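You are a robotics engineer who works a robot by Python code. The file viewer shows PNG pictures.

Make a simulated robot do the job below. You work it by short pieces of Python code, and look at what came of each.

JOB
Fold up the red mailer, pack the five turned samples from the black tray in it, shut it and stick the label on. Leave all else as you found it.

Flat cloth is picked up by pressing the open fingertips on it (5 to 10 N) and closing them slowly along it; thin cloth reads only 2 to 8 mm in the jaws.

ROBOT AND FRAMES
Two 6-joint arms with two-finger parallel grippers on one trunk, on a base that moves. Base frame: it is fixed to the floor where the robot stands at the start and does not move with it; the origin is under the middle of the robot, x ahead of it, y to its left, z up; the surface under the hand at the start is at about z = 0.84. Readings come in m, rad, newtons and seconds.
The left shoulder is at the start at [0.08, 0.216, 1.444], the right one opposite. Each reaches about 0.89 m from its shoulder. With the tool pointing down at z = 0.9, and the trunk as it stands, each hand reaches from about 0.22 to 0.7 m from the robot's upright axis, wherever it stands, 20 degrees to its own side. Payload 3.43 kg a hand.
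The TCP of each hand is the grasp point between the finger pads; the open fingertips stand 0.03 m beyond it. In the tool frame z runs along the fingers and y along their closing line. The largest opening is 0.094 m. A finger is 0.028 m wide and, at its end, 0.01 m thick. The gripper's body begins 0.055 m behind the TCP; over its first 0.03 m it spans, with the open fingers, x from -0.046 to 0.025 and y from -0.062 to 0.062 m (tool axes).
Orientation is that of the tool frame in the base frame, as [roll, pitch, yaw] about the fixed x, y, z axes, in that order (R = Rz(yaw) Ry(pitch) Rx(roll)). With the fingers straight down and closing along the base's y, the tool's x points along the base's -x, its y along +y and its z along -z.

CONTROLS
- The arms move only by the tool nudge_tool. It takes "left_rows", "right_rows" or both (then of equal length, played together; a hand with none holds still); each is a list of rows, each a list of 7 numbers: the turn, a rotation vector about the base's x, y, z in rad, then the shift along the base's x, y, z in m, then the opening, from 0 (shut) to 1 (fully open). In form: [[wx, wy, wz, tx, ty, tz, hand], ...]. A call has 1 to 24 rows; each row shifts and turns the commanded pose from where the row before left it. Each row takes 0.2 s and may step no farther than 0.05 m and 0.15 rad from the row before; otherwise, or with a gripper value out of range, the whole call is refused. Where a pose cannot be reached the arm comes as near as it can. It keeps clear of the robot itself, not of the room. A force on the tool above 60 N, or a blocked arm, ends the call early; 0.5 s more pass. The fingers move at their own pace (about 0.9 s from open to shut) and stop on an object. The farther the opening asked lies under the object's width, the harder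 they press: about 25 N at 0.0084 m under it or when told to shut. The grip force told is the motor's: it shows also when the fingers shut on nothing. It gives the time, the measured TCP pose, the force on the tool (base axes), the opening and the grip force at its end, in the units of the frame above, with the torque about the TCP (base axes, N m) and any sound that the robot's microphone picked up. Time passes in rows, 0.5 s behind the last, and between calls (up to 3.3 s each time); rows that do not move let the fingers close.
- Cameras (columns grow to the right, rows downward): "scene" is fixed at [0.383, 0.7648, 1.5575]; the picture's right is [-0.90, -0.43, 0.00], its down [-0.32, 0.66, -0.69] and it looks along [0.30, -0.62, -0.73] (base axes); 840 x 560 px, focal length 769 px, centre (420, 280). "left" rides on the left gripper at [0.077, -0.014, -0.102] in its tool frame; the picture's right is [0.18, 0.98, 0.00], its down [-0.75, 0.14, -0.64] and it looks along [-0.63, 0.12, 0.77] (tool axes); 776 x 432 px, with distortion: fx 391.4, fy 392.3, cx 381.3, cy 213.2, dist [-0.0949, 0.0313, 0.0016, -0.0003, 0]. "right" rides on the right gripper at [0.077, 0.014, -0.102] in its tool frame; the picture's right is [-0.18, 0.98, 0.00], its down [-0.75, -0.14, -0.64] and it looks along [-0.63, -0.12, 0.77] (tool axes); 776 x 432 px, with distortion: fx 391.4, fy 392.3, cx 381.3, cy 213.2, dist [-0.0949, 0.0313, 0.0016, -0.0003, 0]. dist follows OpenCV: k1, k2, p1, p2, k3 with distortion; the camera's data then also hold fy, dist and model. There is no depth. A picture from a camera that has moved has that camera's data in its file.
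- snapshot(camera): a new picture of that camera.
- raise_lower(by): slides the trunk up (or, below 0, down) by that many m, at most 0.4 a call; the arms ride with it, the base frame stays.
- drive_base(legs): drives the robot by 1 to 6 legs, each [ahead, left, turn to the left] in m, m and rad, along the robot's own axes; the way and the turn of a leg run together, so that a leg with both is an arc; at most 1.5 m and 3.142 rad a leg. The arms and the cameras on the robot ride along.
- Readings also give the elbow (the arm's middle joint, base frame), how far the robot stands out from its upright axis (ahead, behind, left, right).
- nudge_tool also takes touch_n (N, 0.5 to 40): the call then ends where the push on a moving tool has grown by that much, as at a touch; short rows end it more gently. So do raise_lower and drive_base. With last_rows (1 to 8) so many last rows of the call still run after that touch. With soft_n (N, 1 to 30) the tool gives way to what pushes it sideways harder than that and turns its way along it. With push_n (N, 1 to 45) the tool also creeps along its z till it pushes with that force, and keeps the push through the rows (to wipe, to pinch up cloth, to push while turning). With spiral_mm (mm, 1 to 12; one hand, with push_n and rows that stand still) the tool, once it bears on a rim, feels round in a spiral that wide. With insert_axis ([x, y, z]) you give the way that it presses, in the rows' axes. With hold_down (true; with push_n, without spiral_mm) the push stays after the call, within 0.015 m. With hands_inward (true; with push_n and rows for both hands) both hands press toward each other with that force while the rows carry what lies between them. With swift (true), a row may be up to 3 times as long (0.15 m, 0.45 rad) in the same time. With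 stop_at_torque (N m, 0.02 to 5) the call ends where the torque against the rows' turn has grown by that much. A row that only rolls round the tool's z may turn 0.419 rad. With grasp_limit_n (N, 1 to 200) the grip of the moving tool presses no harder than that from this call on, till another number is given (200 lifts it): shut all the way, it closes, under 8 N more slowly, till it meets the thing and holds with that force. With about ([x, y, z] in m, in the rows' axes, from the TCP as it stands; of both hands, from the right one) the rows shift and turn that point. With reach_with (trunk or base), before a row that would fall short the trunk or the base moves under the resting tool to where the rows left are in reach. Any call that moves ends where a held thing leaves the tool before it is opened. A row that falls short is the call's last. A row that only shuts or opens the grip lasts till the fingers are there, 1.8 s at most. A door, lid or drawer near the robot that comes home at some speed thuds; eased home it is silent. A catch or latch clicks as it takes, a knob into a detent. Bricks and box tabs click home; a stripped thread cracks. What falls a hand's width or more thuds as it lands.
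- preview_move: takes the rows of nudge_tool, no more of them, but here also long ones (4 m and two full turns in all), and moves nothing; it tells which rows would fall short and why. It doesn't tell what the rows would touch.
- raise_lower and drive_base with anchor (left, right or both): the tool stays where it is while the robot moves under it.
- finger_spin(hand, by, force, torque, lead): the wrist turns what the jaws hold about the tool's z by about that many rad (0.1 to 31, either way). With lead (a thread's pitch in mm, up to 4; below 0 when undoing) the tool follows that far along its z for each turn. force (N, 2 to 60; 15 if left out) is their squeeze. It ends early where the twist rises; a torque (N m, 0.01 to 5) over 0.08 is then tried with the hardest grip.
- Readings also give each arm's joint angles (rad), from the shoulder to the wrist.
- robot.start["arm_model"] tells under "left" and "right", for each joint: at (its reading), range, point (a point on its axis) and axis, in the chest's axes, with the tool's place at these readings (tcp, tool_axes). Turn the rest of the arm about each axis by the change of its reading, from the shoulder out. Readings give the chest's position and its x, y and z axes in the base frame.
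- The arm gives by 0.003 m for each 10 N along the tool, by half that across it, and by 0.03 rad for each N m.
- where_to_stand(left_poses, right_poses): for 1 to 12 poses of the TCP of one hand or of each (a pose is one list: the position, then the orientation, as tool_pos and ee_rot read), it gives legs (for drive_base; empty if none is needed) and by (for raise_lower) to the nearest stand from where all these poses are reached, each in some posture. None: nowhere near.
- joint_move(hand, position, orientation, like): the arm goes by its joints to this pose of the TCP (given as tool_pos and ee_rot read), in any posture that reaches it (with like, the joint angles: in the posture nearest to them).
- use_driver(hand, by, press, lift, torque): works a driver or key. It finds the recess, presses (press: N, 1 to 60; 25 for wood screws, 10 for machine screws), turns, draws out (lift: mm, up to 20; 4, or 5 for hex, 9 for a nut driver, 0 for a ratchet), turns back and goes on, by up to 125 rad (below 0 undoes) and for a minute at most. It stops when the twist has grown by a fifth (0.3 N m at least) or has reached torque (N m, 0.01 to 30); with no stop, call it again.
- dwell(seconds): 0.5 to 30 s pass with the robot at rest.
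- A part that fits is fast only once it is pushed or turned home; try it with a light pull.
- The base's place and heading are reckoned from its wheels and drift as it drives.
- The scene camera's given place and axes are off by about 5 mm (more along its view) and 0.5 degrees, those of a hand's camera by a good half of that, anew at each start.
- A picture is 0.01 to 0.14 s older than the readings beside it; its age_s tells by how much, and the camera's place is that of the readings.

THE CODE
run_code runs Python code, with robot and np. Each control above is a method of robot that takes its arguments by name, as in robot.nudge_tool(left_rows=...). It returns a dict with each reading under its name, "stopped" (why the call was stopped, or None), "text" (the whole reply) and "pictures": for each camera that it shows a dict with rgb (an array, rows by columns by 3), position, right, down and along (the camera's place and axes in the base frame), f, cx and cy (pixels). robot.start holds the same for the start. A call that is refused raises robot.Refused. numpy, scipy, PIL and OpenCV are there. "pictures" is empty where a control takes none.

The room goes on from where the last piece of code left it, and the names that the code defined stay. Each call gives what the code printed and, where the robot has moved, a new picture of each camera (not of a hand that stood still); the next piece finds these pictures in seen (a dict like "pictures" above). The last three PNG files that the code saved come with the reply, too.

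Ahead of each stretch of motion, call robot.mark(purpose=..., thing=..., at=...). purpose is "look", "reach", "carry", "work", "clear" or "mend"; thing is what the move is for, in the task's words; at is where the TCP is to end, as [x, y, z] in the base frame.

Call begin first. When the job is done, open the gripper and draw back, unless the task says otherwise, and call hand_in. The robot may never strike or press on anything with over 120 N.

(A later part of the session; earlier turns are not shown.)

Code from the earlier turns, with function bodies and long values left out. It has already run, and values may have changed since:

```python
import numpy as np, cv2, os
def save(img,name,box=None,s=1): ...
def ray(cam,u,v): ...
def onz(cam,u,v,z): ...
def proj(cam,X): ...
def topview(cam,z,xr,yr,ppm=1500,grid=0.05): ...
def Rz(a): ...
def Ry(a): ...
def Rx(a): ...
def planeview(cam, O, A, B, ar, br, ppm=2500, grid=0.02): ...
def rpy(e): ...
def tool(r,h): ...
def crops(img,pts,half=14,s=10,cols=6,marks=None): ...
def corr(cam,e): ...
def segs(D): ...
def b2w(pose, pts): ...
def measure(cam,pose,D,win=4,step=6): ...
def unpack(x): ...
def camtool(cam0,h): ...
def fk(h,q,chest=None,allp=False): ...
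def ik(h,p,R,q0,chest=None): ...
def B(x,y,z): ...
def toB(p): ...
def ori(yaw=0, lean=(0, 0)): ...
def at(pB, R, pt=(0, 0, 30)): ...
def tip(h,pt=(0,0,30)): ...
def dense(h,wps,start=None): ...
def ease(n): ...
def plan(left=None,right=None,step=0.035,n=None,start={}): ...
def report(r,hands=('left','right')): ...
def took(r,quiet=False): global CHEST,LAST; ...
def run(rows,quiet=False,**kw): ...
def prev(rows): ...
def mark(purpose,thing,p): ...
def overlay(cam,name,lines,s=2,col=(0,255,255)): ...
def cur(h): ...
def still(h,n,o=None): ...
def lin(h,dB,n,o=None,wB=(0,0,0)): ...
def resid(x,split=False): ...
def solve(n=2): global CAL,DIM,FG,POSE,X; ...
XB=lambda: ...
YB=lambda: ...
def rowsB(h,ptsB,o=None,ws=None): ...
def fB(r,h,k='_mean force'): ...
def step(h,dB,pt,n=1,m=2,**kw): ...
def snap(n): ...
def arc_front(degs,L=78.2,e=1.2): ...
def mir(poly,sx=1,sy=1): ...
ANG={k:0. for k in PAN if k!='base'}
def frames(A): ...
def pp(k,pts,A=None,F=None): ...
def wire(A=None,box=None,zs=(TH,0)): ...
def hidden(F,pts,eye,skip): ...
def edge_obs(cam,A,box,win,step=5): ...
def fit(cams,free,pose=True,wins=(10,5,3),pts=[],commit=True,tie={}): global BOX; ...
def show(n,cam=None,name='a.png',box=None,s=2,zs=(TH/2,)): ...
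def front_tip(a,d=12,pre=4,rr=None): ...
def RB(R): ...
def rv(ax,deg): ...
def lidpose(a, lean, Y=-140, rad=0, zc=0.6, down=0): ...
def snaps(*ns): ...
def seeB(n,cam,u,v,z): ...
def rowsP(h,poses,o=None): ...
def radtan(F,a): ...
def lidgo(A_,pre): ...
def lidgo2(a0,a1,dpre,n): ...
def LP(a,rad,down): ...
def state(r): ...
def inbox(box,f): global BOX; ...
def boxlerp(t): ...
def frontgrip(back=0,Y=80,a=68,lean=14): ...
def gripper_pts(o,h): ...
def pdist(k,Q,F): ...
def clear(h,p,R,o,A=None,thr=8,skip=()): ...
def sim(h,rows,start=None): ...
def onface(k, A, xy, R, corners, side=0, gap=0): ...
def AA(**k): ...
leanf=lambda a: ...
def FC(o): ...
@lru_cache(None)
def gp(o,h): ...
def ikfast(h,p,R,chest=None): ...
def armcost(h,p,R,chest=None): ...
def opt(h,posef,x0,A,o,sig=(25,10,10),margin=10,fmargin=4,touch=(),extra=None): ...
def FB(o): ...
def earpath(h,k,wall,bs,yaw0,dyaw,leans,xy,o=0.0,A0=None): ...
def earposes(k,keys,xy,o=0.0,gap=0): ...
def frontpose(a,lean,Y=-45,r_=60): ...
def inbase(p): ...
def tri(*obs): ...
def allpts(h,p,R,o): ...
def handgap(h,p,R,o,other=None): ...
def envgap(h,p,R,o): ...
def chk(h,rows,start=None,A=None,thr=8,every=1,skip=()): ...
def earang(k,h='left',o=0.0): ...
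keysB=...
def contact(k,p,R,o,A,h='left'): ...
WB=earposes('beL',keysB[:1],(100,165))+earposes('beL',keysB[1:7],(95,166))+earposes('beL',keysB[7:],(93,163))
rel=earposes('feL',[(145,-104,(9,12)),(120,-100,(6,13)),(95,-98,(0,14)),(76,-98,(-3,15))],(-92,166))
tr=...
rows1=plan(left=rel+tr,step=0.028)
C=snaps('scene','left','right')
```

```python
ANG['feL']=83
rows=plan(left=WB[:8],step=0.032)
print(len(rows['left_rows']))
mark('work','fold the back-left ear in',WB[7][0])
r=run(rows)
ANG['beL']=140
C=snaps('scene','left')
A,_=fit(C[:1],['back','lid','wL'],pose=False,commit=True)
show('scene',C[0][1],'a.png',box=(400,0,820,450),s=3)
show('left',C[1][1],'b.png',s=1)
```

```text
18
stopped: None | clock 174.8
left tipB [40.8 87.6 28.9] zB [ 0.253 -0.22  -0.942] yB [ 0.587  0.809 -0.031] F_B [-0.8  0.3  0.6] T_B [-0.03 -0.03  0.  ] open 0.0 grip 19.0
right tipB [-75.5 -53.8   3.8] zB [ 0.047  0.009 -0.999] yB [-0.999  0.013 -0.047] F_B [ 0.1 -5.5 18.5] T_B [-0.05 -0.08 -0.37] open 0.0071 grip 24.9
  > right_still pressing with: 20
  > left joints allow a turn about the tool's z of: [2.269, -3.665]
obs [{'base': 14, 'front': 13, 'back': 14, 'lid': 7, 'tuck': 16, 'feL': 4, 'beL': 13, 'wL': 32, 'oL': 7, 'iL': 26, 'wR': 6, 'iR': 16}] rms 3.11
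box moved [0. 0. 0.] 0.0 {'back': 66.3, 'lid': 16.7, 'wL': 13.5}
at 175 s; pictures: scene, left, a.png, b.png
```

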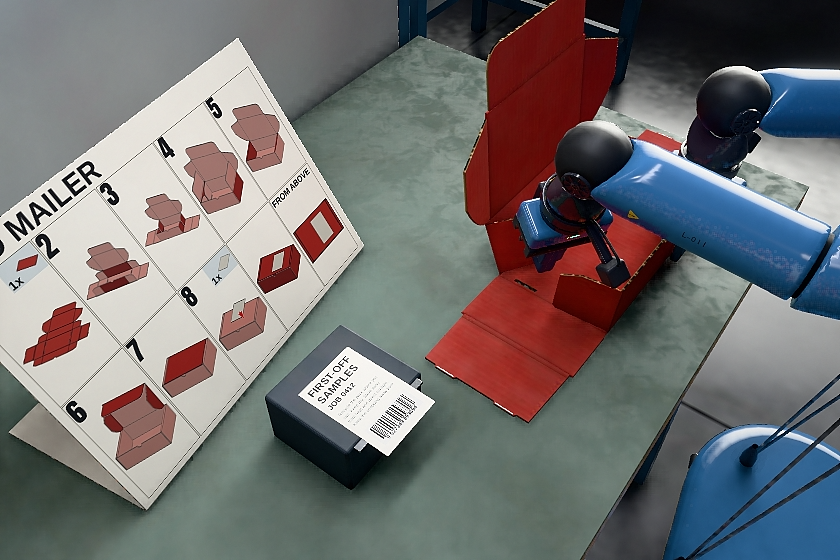

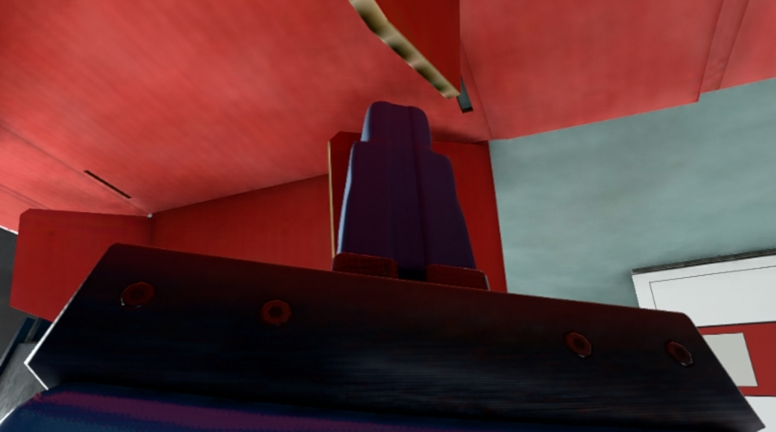

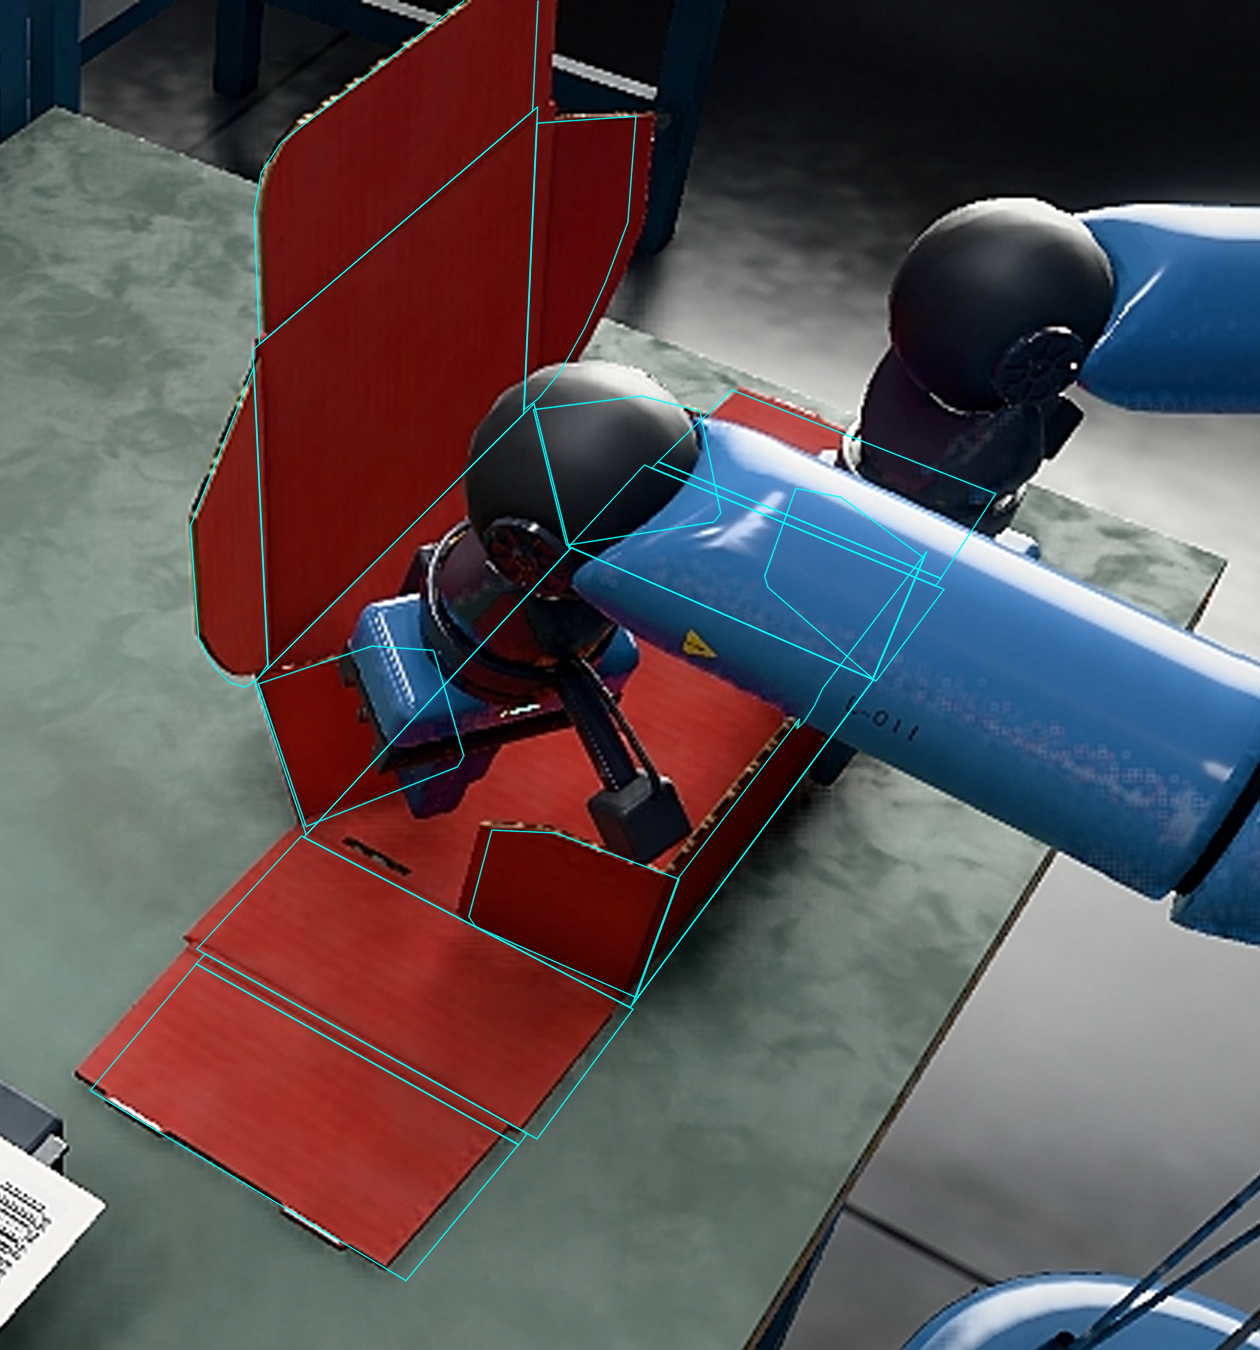

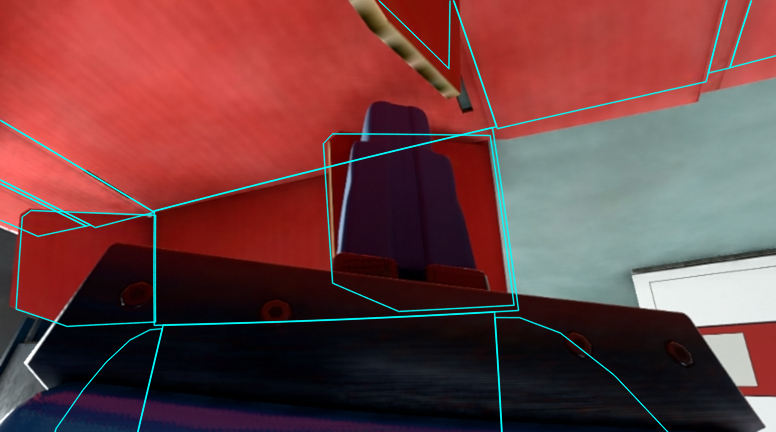

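```python
ANG.update(back=68,lid=19,wL=0.3,beL=135)
pts=[(0,'iL',(70.5,279.1,1.5),np.array([400+76/3,1075/3])),(0,'iL',(-70.5,279.1,1.5),np.array([400+388/3,1266/3])),(0,'oL',(78,196.1,1.5),np.array([400+184/3,939/3]))]
A,_=fit(C[:1],['back','lid','wL','wR'],pose=True,wins=(0,5,3),pts=pts,commit=True)
A,_=fit(C,['back','lid','wL','wR','beL','beR'],pose=True,wins=(4,3),commit=True)
show('scene',C[0][1],'a.png',box=(400,0,820,450),s=3)
show('left',C[1][1],'b.png',s=1)
print(ANG)
```

```text
obs [{'base': 5, 'front': 7, 'back': 15, 'lid': 5, 'tuck': 16, 'feL': 1, 'beL': 13, 'wL': 32, 'oL': 30, 'iL': 55, 'wR': 7, 'iR': 16}] rms 0.9
box moved [ 3.2 -1.   0. ] -1.13 {'back': 68.1, 'lid': 15.6, 'wL': 14.3, 'wR': 12.0}
obs [{'base': 5, 'front': 7, 'back': 15, 'lid': 6, 'tuck': 16, 'feL': 1, 'beL': 13, 'wL': 32, 'oL': 30, 'iL': 55, 'wR': 7, 'iR': 15}, {'back': 14, 'beL': 12, 'oL': 16, 'iL': 3, 'beR': 10, 'iR': 2}] rms 0.79
box moved [-0.3 -0.1  0. ] -0.12 {'back': 67.8, 'lid': 15.9, 'wL': 14.4, 'wR': 11.5, 'beL': 134.8, 'beR': 68.4}
{'front': 87.5, 'back': np.float64(67.81893623288025), 'lid': np.float64(15.892992166159672), 'tuck': np.float64(0.3489051158735447), 'feL': 83, 'beL': np.float64(134.76416250425544), 'wL': np.float64(14.434250363725376), 'oL': 0.0, 'sL': 0.0, 'iL': 0.0, 'feR': np.float64(68.0), 'beR': np.float64(68.3547870797105), 'wR': np.float64(11.535130782222321), 'oR': 0.0, 'sR': 0.0, 'iR': 0.0}
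at 175 s; pictures: a.png, b.png
```

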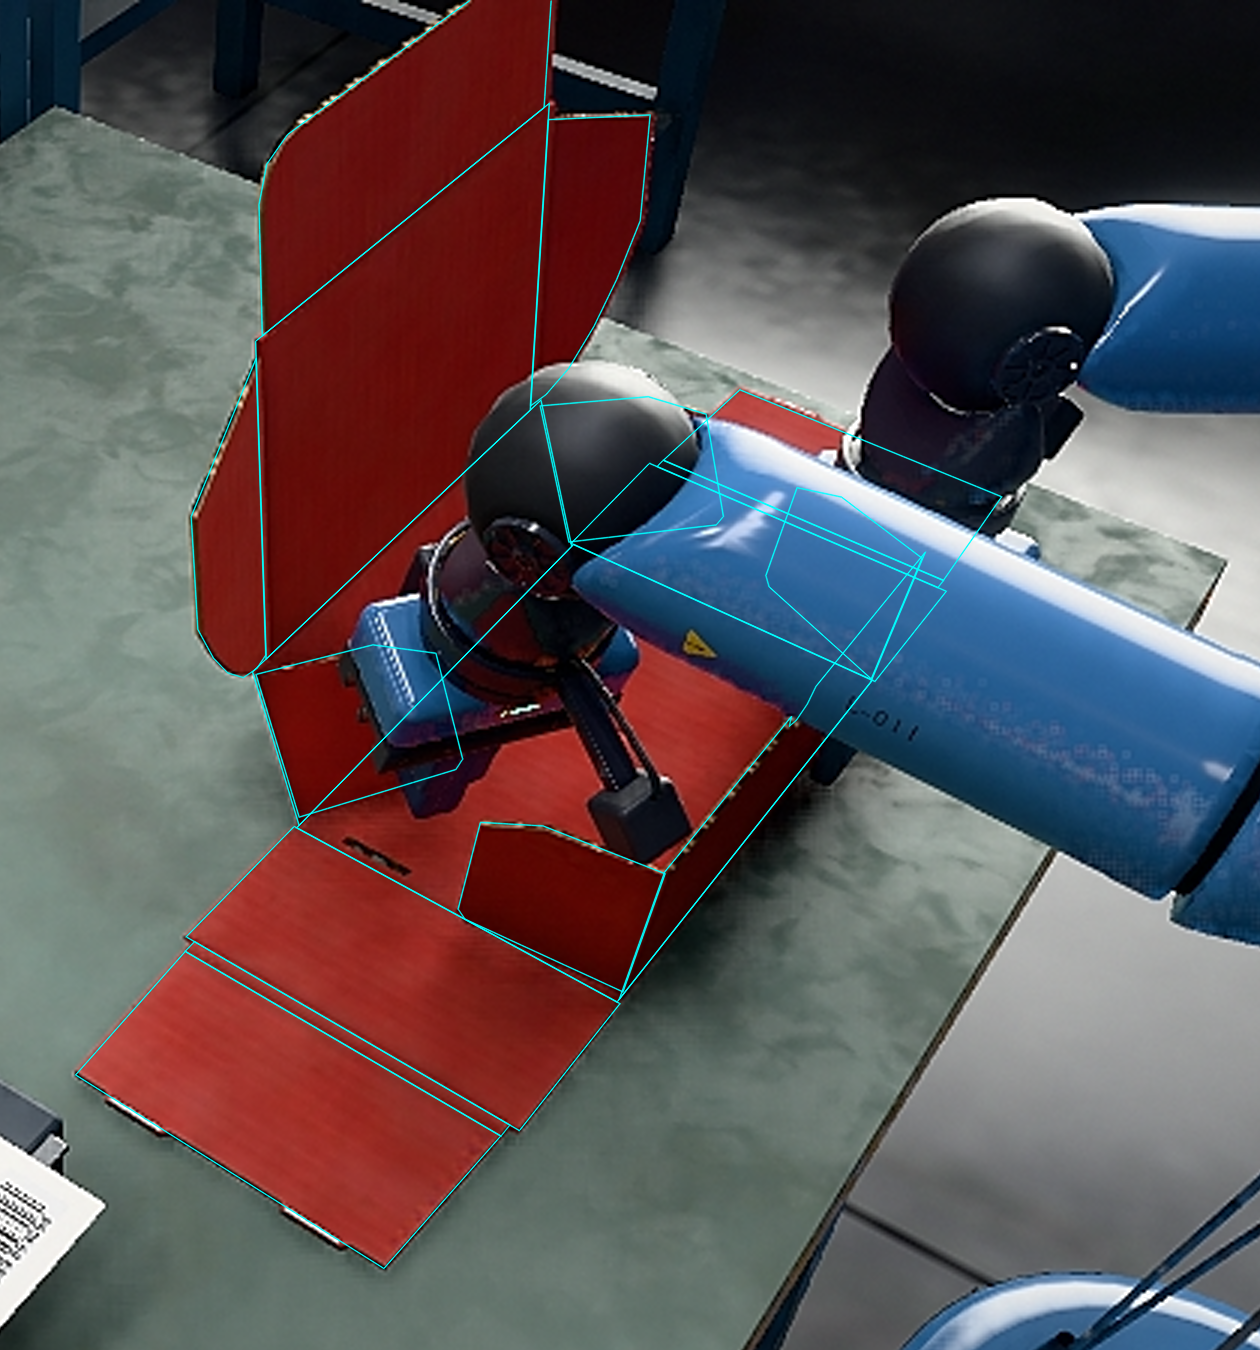

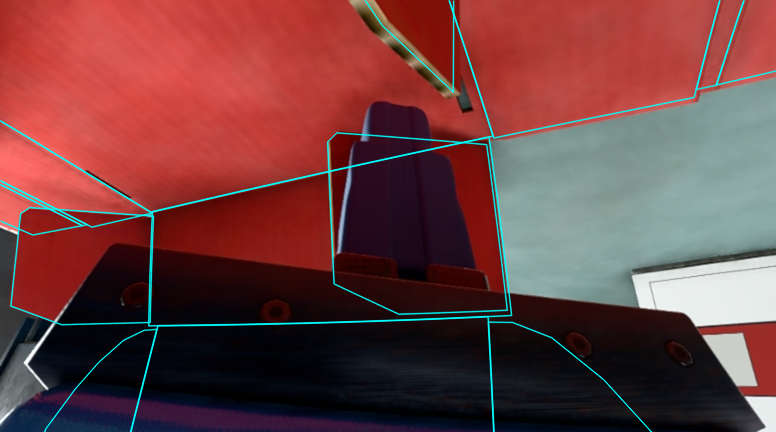

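```python
A0=dict(ANG); ANG['back']=66.5
W=earposes('beL',[(150,-32,(-14,12)),(161,-29,(-14,11)),(169,-27,(-14,10))],(93,163))
ANG.update(A0)
for p,R,o in W: print(toB(p+R[:,2]*0.03).round(),clear('left',p,R,0,AA(beL=169,back=66.5),thr=12))
rows=plan(left=W,step=0.008)
print(len(rows['left_rows']))
mark('work','crease the back-left ear',W[-1][0])
r=run(rows,touch_n=4)
ANG['beL']=164
C=snaps('scene','left')
A,_=fit(C,['back','lid','wL','beL'],pose=True,wins=(6,4,3),commit=True)
show('scene',C[0][1],'a.png',box=(400,0,820,450),s=2)
show('left',C[1][1],'b.png',s=1)
```

```text
[51. 79. 30.] {}
[57. 74. 28.] {'finger+1/beL': 5.8, 'finger-1/beL': 8.7}
[62. 70. 26.] {'finger+1/back': 8.1, 'finger+1/beL': 0.0, 'finger-1/beL': 2.6}
8
stopped: None | clock 176.8
left tipB [63.2 68.8 26.1] zB [ 0.247 -0.167 -0.955] yB [ 0.459  0.888 -0.036] F_B [0.8 0.5 0.4] T_B [-0.    0.01 -0.01] open 0.0 grip 19.5
right tipB [-77.4 -54.7   3.5] zB [ 0.046  0.009 -0.999] yB [-0.999 -0.009 -0.046] F_B [ 0.8 -3.7 19. ] T_B [ 0.05 -0.08 -0.39] open 0.0071 grip 24.9
  > right_still pressing with: 20
  > left joints allow a turn about the tool's z of: [2.443, -3.491]
obs [{'base': 3, 'front': 3, 'back': 16, 'lid': 4, 'tuck': 18, 'feL': 1, 'beL': 13, 'wL': 32, 'oL': 30, 'iL': 55, 'wR': 8}, {'back': 15, 'beL': 13, 'oL': 16, 'beR': 5, 'wR': 1}] rms 0.82
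box moved [-0.4  0.   0. ] -0.13 {'back': 59.3, 'lid': 16.2, 'wL': 14.5, 'beL': 134.7}
at 177 s; pictures: scene, left, a.png, b.png
```

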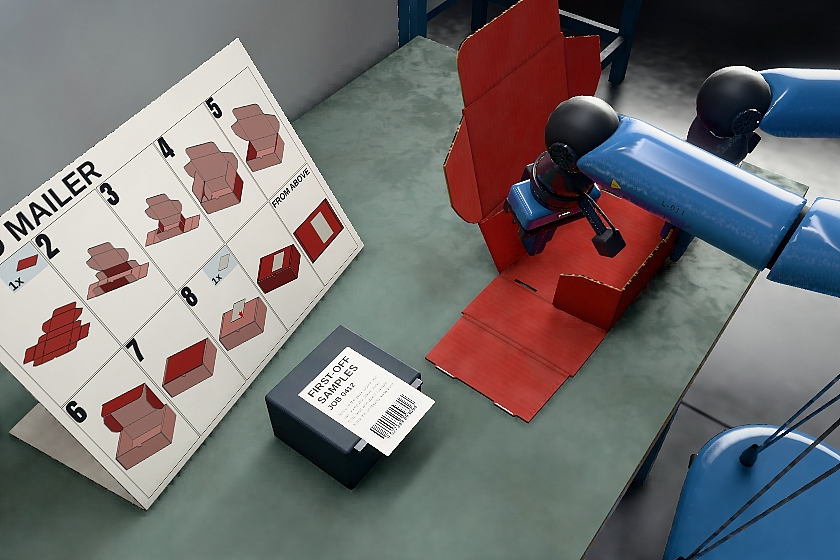

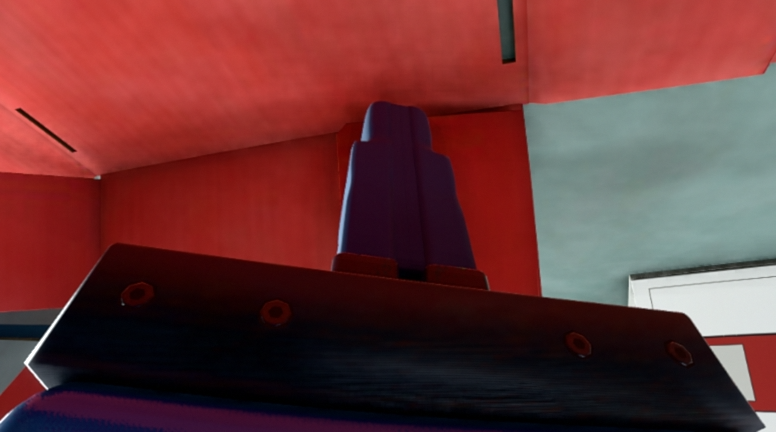

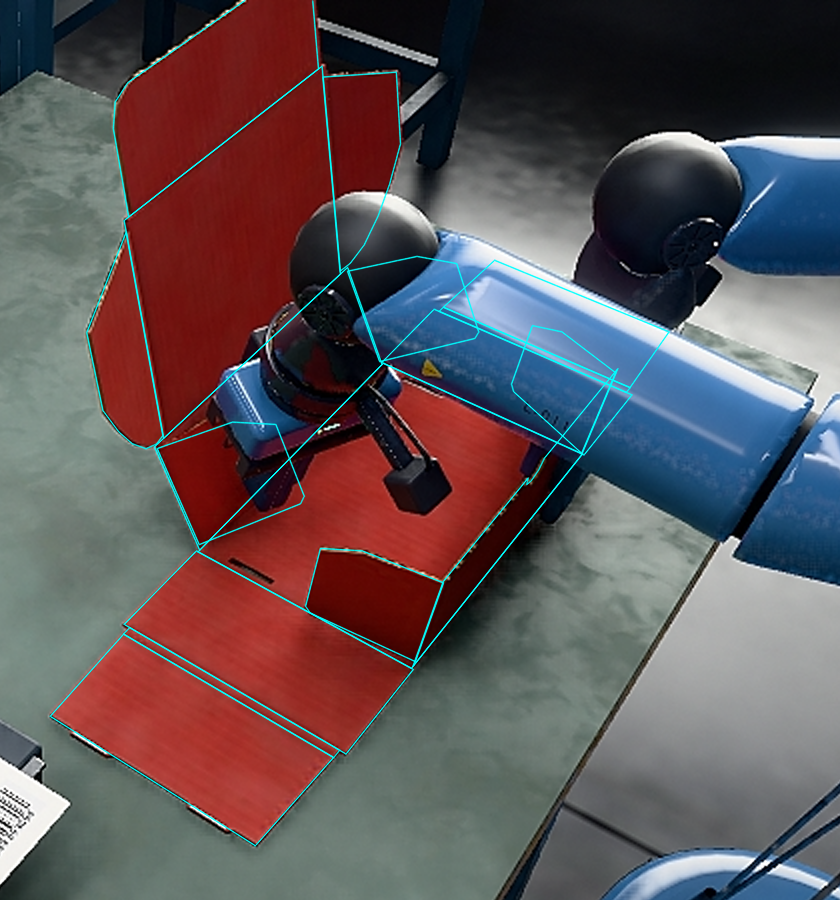

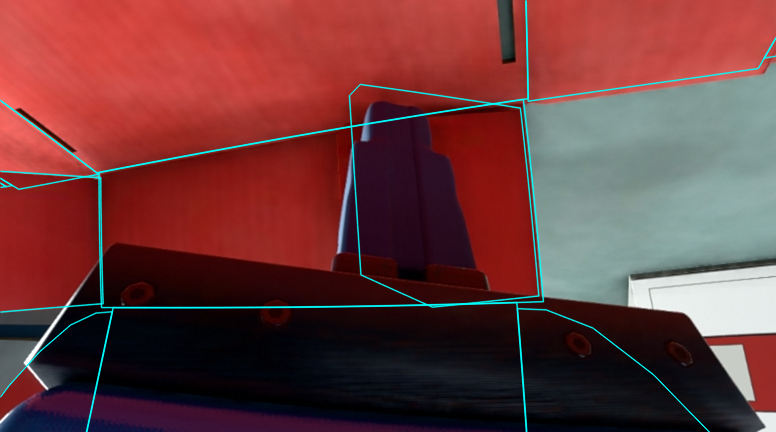

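```python
ANG.update(beL=166)
print(ANG['back'])
A0=dict(ANG); ANG['back']=62
rel=[]
for b,yw,ln,xy in [(150,-25,(-12,10),(96,163)),(128,-22,(-10,9),(102,162)),(105,-17,(-7,7),(112,160)),(85,-12,(-4,5),(128,158))]:
    rel+=earposes('beL',[(b,yw,ln)],xy)
ANG.update(A0)
rel+=[(*at((55,136,86),ori(-6,(-2,3))),0),(*at((62,126,97),ori(-2,(0,1))),0),(*at((65,120,96),ori(0,(0,0))),0)]
rows=plan(left=rel,step=0.02)
chk('left',rows,None,A=AA(back=62,beL=84),thr=12)
print(pp('beL',[(149.5,163.5,1.5),(137,187.3,1.5)],AA(back=62,beL=84)).round(1))
prev(rows)
```

```text
59.31965068468423
0 [59. 73. 30.] 0.0 {} hand 81.1 env (199, 175) D0.565 q6 1.43 q7 -0.47 el 1.42
1 [53. 83. 38.] 0.0 {'finger+1/beL': 10.1} hand 86.3 env (190, 176) D0.560 q6 1.50 q7 -0.46 el 1.45
2 [47. 99. 46.] 0.0 {'finger+1/beL': -1.3} hand 96.4 env (178, 177) D0.555 q6 1.56 q7 -0.44 el 1.47
3 [ 48. 112.  52.] 0.0 {'finger+1/beL': -1.5, 'finger-1/beL': 1.3} hand 107.5 env (169, 170) D0.558 q6 1.60 q7 -0.40 el 1.46
4 [ 53. 122.  57.] 0.0 {'finger+1/beL': -1.4, 'finger-1/beL': -1.4} hand 118.6 env (164, 159) D0.564 q6 1.64 q7 -0.35 el 1.42
5 [ 63. 130.  64.] 0.0 {'finger+1/beL': 7.5, 'finger-1/beL': -1.4, 'body/wL': 10.0} hand 131.2 env (162, 146) D0.574 q6 1.67 q7 -0.31 el 1.37
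6 [ 61. 134.  73.] 0.0 {'finger+1/beL': 11.6, 'finger-1/beL': 1.6, 'body/wL': 11.2} hand 134.4 env (165, 145) D0.572 q6 1.71 q7 -0.25 el 1.39
7 [ 55. 136.  85.] 0.0 {'finger-1/beL': 3.2} hand 133.9 env (171, 149) D0.565 q6 1.77 q7 -0.19 el 1.42
8 [ 59. 131.  95.] 0.0 {'finger+1/beL': 9.9, 'finger-1/beL': 4.7} hand 121.1 env (185, 146) D0.567 q6 1.81 q7 -0.12 el 1.41
9 [ 63. 124.  97.] 0.0 {'finger+1/beL': 7.1, 'finger-1/beL': 7.0} hand 108.8 env (195, 143) D0.572 q6 1.82 q7 -0.06 el 1.39
10 [ 65. 120.  96.] 0.0 {'finger+1/beL': 5.9, 'finger-1/beL': 5.9} hand 102.8 env (199, 143) D0.574 q6 1.81 q7 -0.03 el 1.38
[[ 68.  119.8  88.6]
 [ 41.3 122.3  88.6]]
preview: every row is in reach
at 177 s; pictures: scene
```

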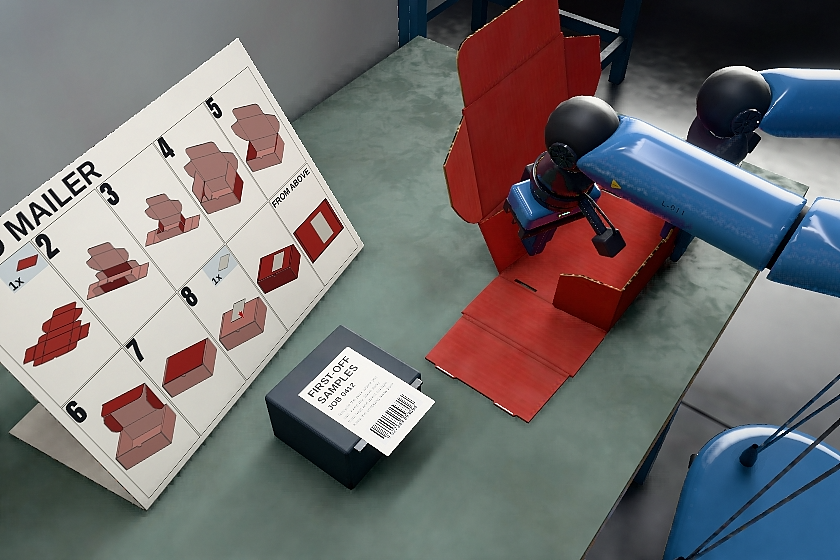

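```python
A0=dict(ANG); ANG['back']=62
rel=[]
for b,yw,ln,xy in [(150,-25,(-12,10),(96,163)),(128,-22,(-10,9),(101,162)),(105,-17,(-7,7),(108,163)),(85,-12,(-4,5),(118,165))]:
    rel+=earposes('beL',[(b,yw,ln)],xy)
ANG.update(A0)
rel+=[(*at((53,137,84),ori(-6,(-2,3))),0),(*at((58,129,97),ori(-2,(0,1))),0),(*at((62,120,96),ori(0,(0,0))),0)]
rows=plan(left=rel,step=0.02)
mark('reach','top edge of the back-left ear',rel[-1][0])
r=run(rows)
ANG.update(beL=84,back=63)
C=snaps('scene','left')
A,_=fit(C,['back','lid','wL','beL'],pose=True,wins=(8,4,3),commit=True)
show('scene',C[0][1],'a.png',box=(400,100,720,450),s=3)
show('left',C[1][1],'b.png',s=1)
```

```text
stopped: None | clock 179.3
left tipB [ 61.8 120.   95.5] zB [ 0.    -0.006 -1.   ] yB [ 0.     1.    -0.006] F_B [-0.5  0.5 -0.1] T_B [-0.03 -0.03  0.  ] open 0.0 grip 19.4
right tipB [-76.8 -54.8   3.5] zB [ 0.046  0.009 -0.999] yB [-0.999 -0.012 -0.046] F_B [-0.5 -4.  19.3] T_B [ 0.03 -0.16 -0.34] open 0.0071 grip 24.5
  > right_still pressing with: 20
  > left joints allow a turn about the tool's z of: [2.967, -2.967]
obs [{'base': 3, 'front': 7, 'back': 16, 'tuck': 5, 'feL': 1, 'beL': 13, 'wL': 20, 'oL': 30, 'iL': 55, 'wR': 3}, {'beL': 1, 'oL': 13, 'iL': 27}] rms 1.07
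box moved [0.8 0.4 0. ] 0.27 {'back': 61.5, 'lid': 18.3, 'wL': 8.2, 'beL': 83.4}
at 179 s; pictures: scene, left, a.png, b.png
```

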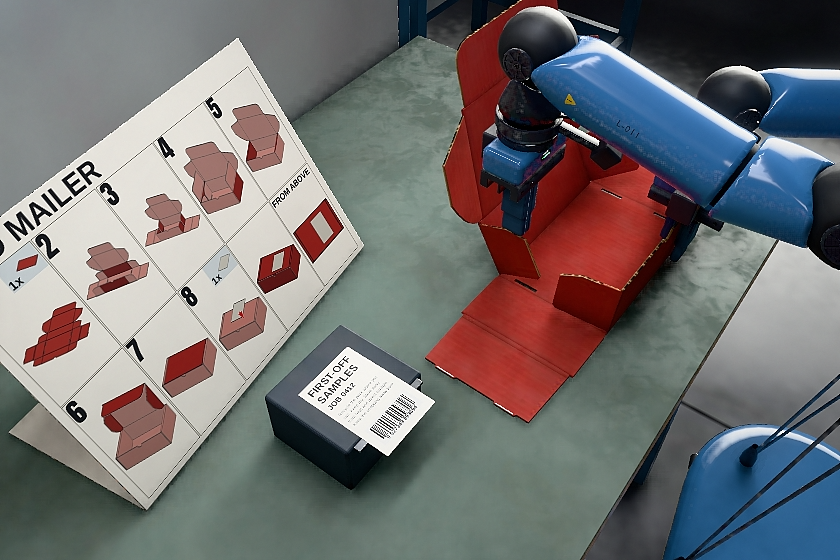

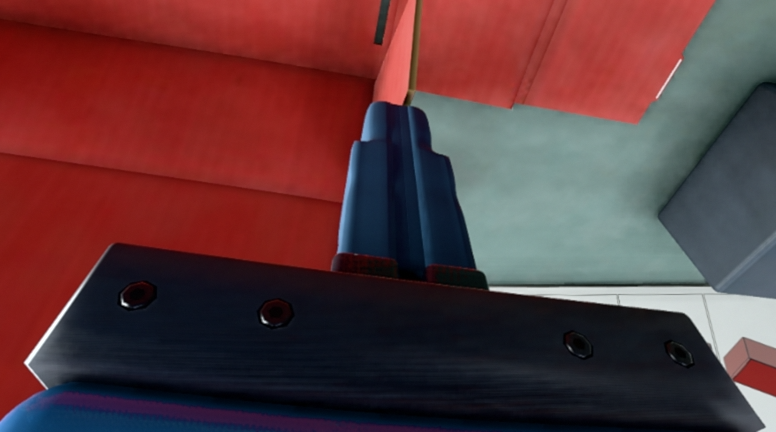

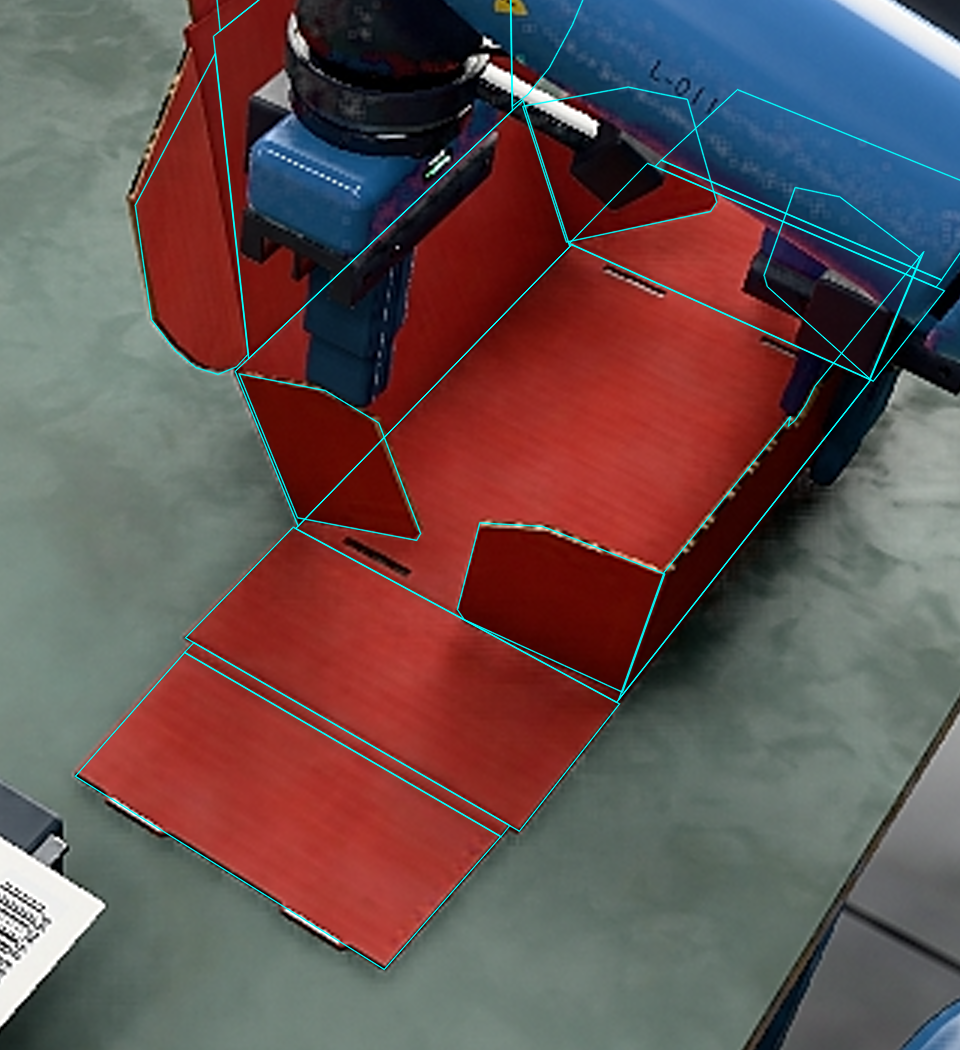

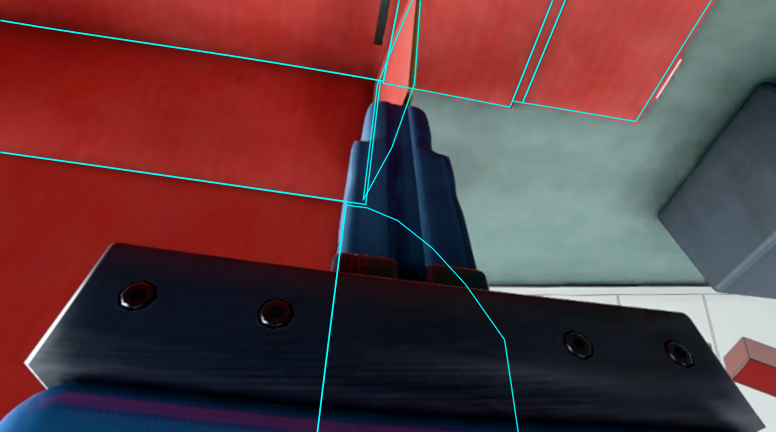

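```python
ANG.update(back=60.5,lid=16,wL=14.5)
W=[]
for th in (60.5,66,72,78,84,90):
    V=pp('beL',[(149.5,163.5,1.5)],AA(back=th))[0]; W.append((*at((V[0]-7+(th-60.5)*0.1,120.3,V[2]-2.2),ori(0)),0)); print(th,V.round(1))
rows=plan(left=W,step=0.007)
print(len(rows['left_rows']))
mark('work','draw the back wall upright by its ear',W[-1][0])
r=run(rows)
ANG.update(back=88,lid=2,wL=10)
C=snaps('scene','left')
show('scene',C[0][1],'a.png',box=(400,0,760,450),s=3)
```

```text
60.5 [ 70.4 120.3  88.7]
66 [ 62.  120.3  87.7]
72 [ 53.1 120.3  85.7]
78 [ 44.4 120.3  82.8]
84 [ 36.1 120.3  79. ]
90 [ 28.2 120.3  74.3]
10
stopped: None | clock 181.7
left tipB [ 22.3 120.8  75.9] zB [ 0.013  0.001 -1.   ] yB [-0.003  1.     0.001] F_B [-2.3 -0.6  7.8] T_B [ 0.02 -0.22 -0.05] open 0.0 grip 19.7
right tipB [-77.9 -54.    3.3] zB [ 0.049  0.01  -0.999] yB [-0.999 -0.007 -0.049] F_B [ 0.3 -2.4 20.8] T_B [ 0.01 -0.13 -0.3 ] open 0.0071 grip 24.7
  > right_still pressing with: 20
  > left joints allow a turn about the tool's z of: [2.967, -2.967]
at 182 s; pictures: scene, left, a.png
```

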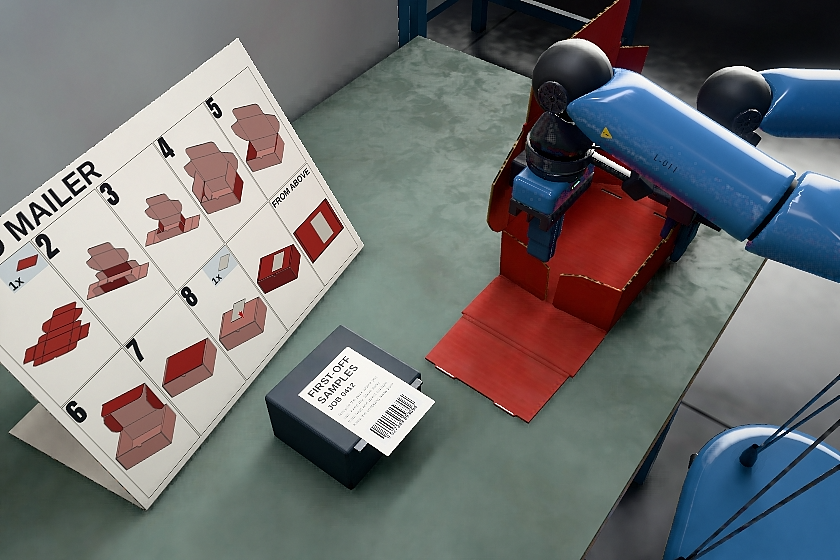

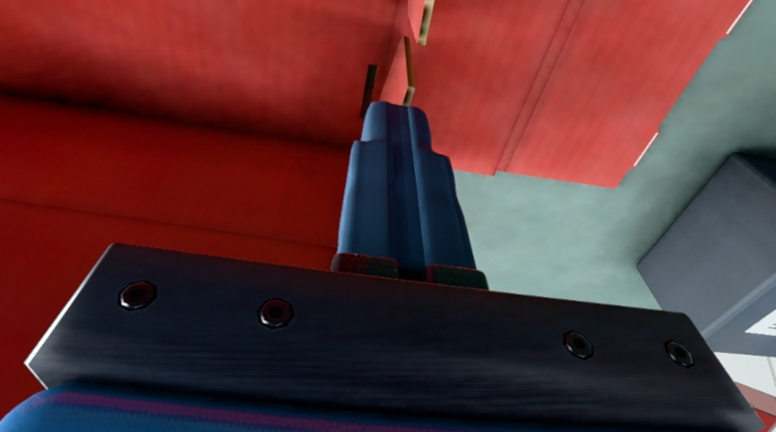

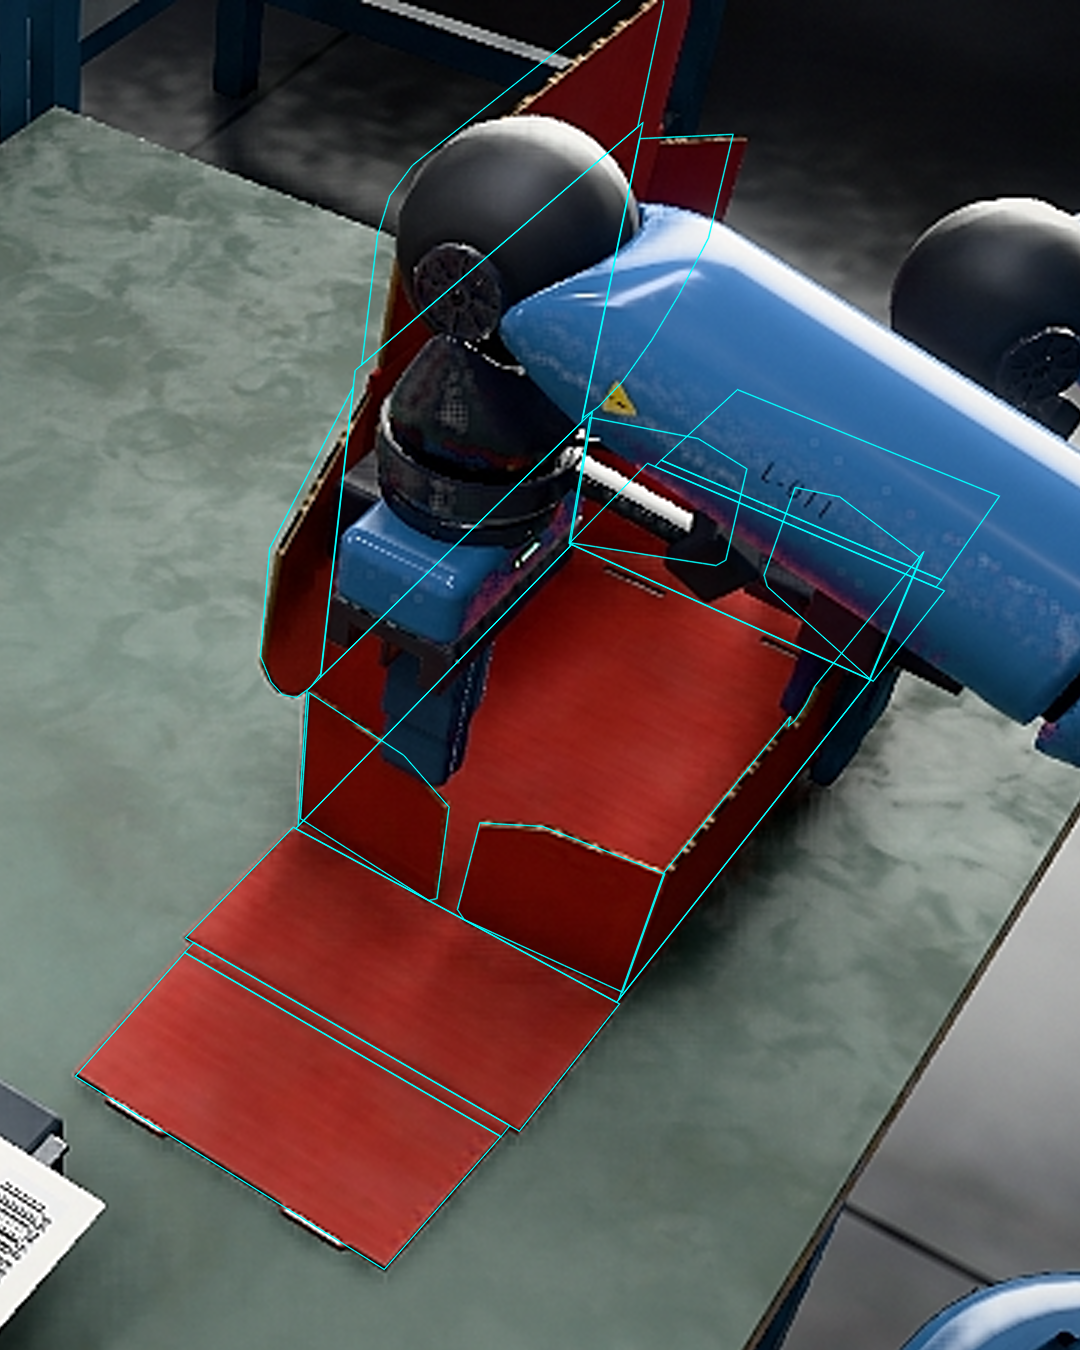

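```python
p,R=cur('left'); st=(p-np.array([0,0,0.0025]),R)
W=[(*at((16,121,84),ori(0,(1.5,0))),0.3),(*at((4,121.5,82),ori(0,(6,0))),0.38),(*at((1,121.5,74),ori(0,(9,0))),0.38)]
rows=plan(left=W,start={'left':st},n=5)
mark('reach','tips of both left ears',at((-10,115,4),ori(0,(14,0)))[0])
r=run(rows)
ANG.update(back=78,lid=8,wL=10)
C=snaps('scene','left')
A,_=fit(C,['back','lid','wL','beL','feL','wR'],pose=False,wins=(8,4,3),commit=False)
A_=dict(ANG); ANG.update(A)
show('scene',C[0][1],'a.png',box=(400,0,760,450),s=3)
show('left',C[1][1],'b.png',s=2)
```

```text
stopped: None | clock 183.3
left tipB [  3.  121.5  73.1] zB [-0.165 -0.002 -0.986] yB [ 0.004  1.    -0.003] F_B [-0.5  0.2  0.1] T_B [ 0.   -0.02  0.01] open 0.0348 grip 0.2
right tipB [-77.5 -54.1   3.3] zB [ 0.044  0.01  -0.999] yB [-0.999 -0.007 -0.044] F_B [-0.1 -2.5 21. ] T_B [-0.02 -0.11 -0.4 ] open 0.0071 grip 24.7
  > right_still pressing with: 20
  > left joints allow a turn about the tool's z of: [2.967, -2.967]
obs [{'base': 5, 'front': 4, 'back': 14, 'lid': 4, 'feL': 13, 'beL': 13, 'wL': 16, 'oL': 24, 'iL': 55, 'wR': 1}, {'beL': 4, 'oL': 6, 'iL': 34}] rms 1.37
box moved [0. 0. 0.] 0.0 {'back': 79.3, 'lid': 6.3, 'wL': 19.4, 'beL': 82.6, 'feL': -1.2, 'wR': 24.6}
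at 183 s; pictures: scene, left, a.png, b.png
```

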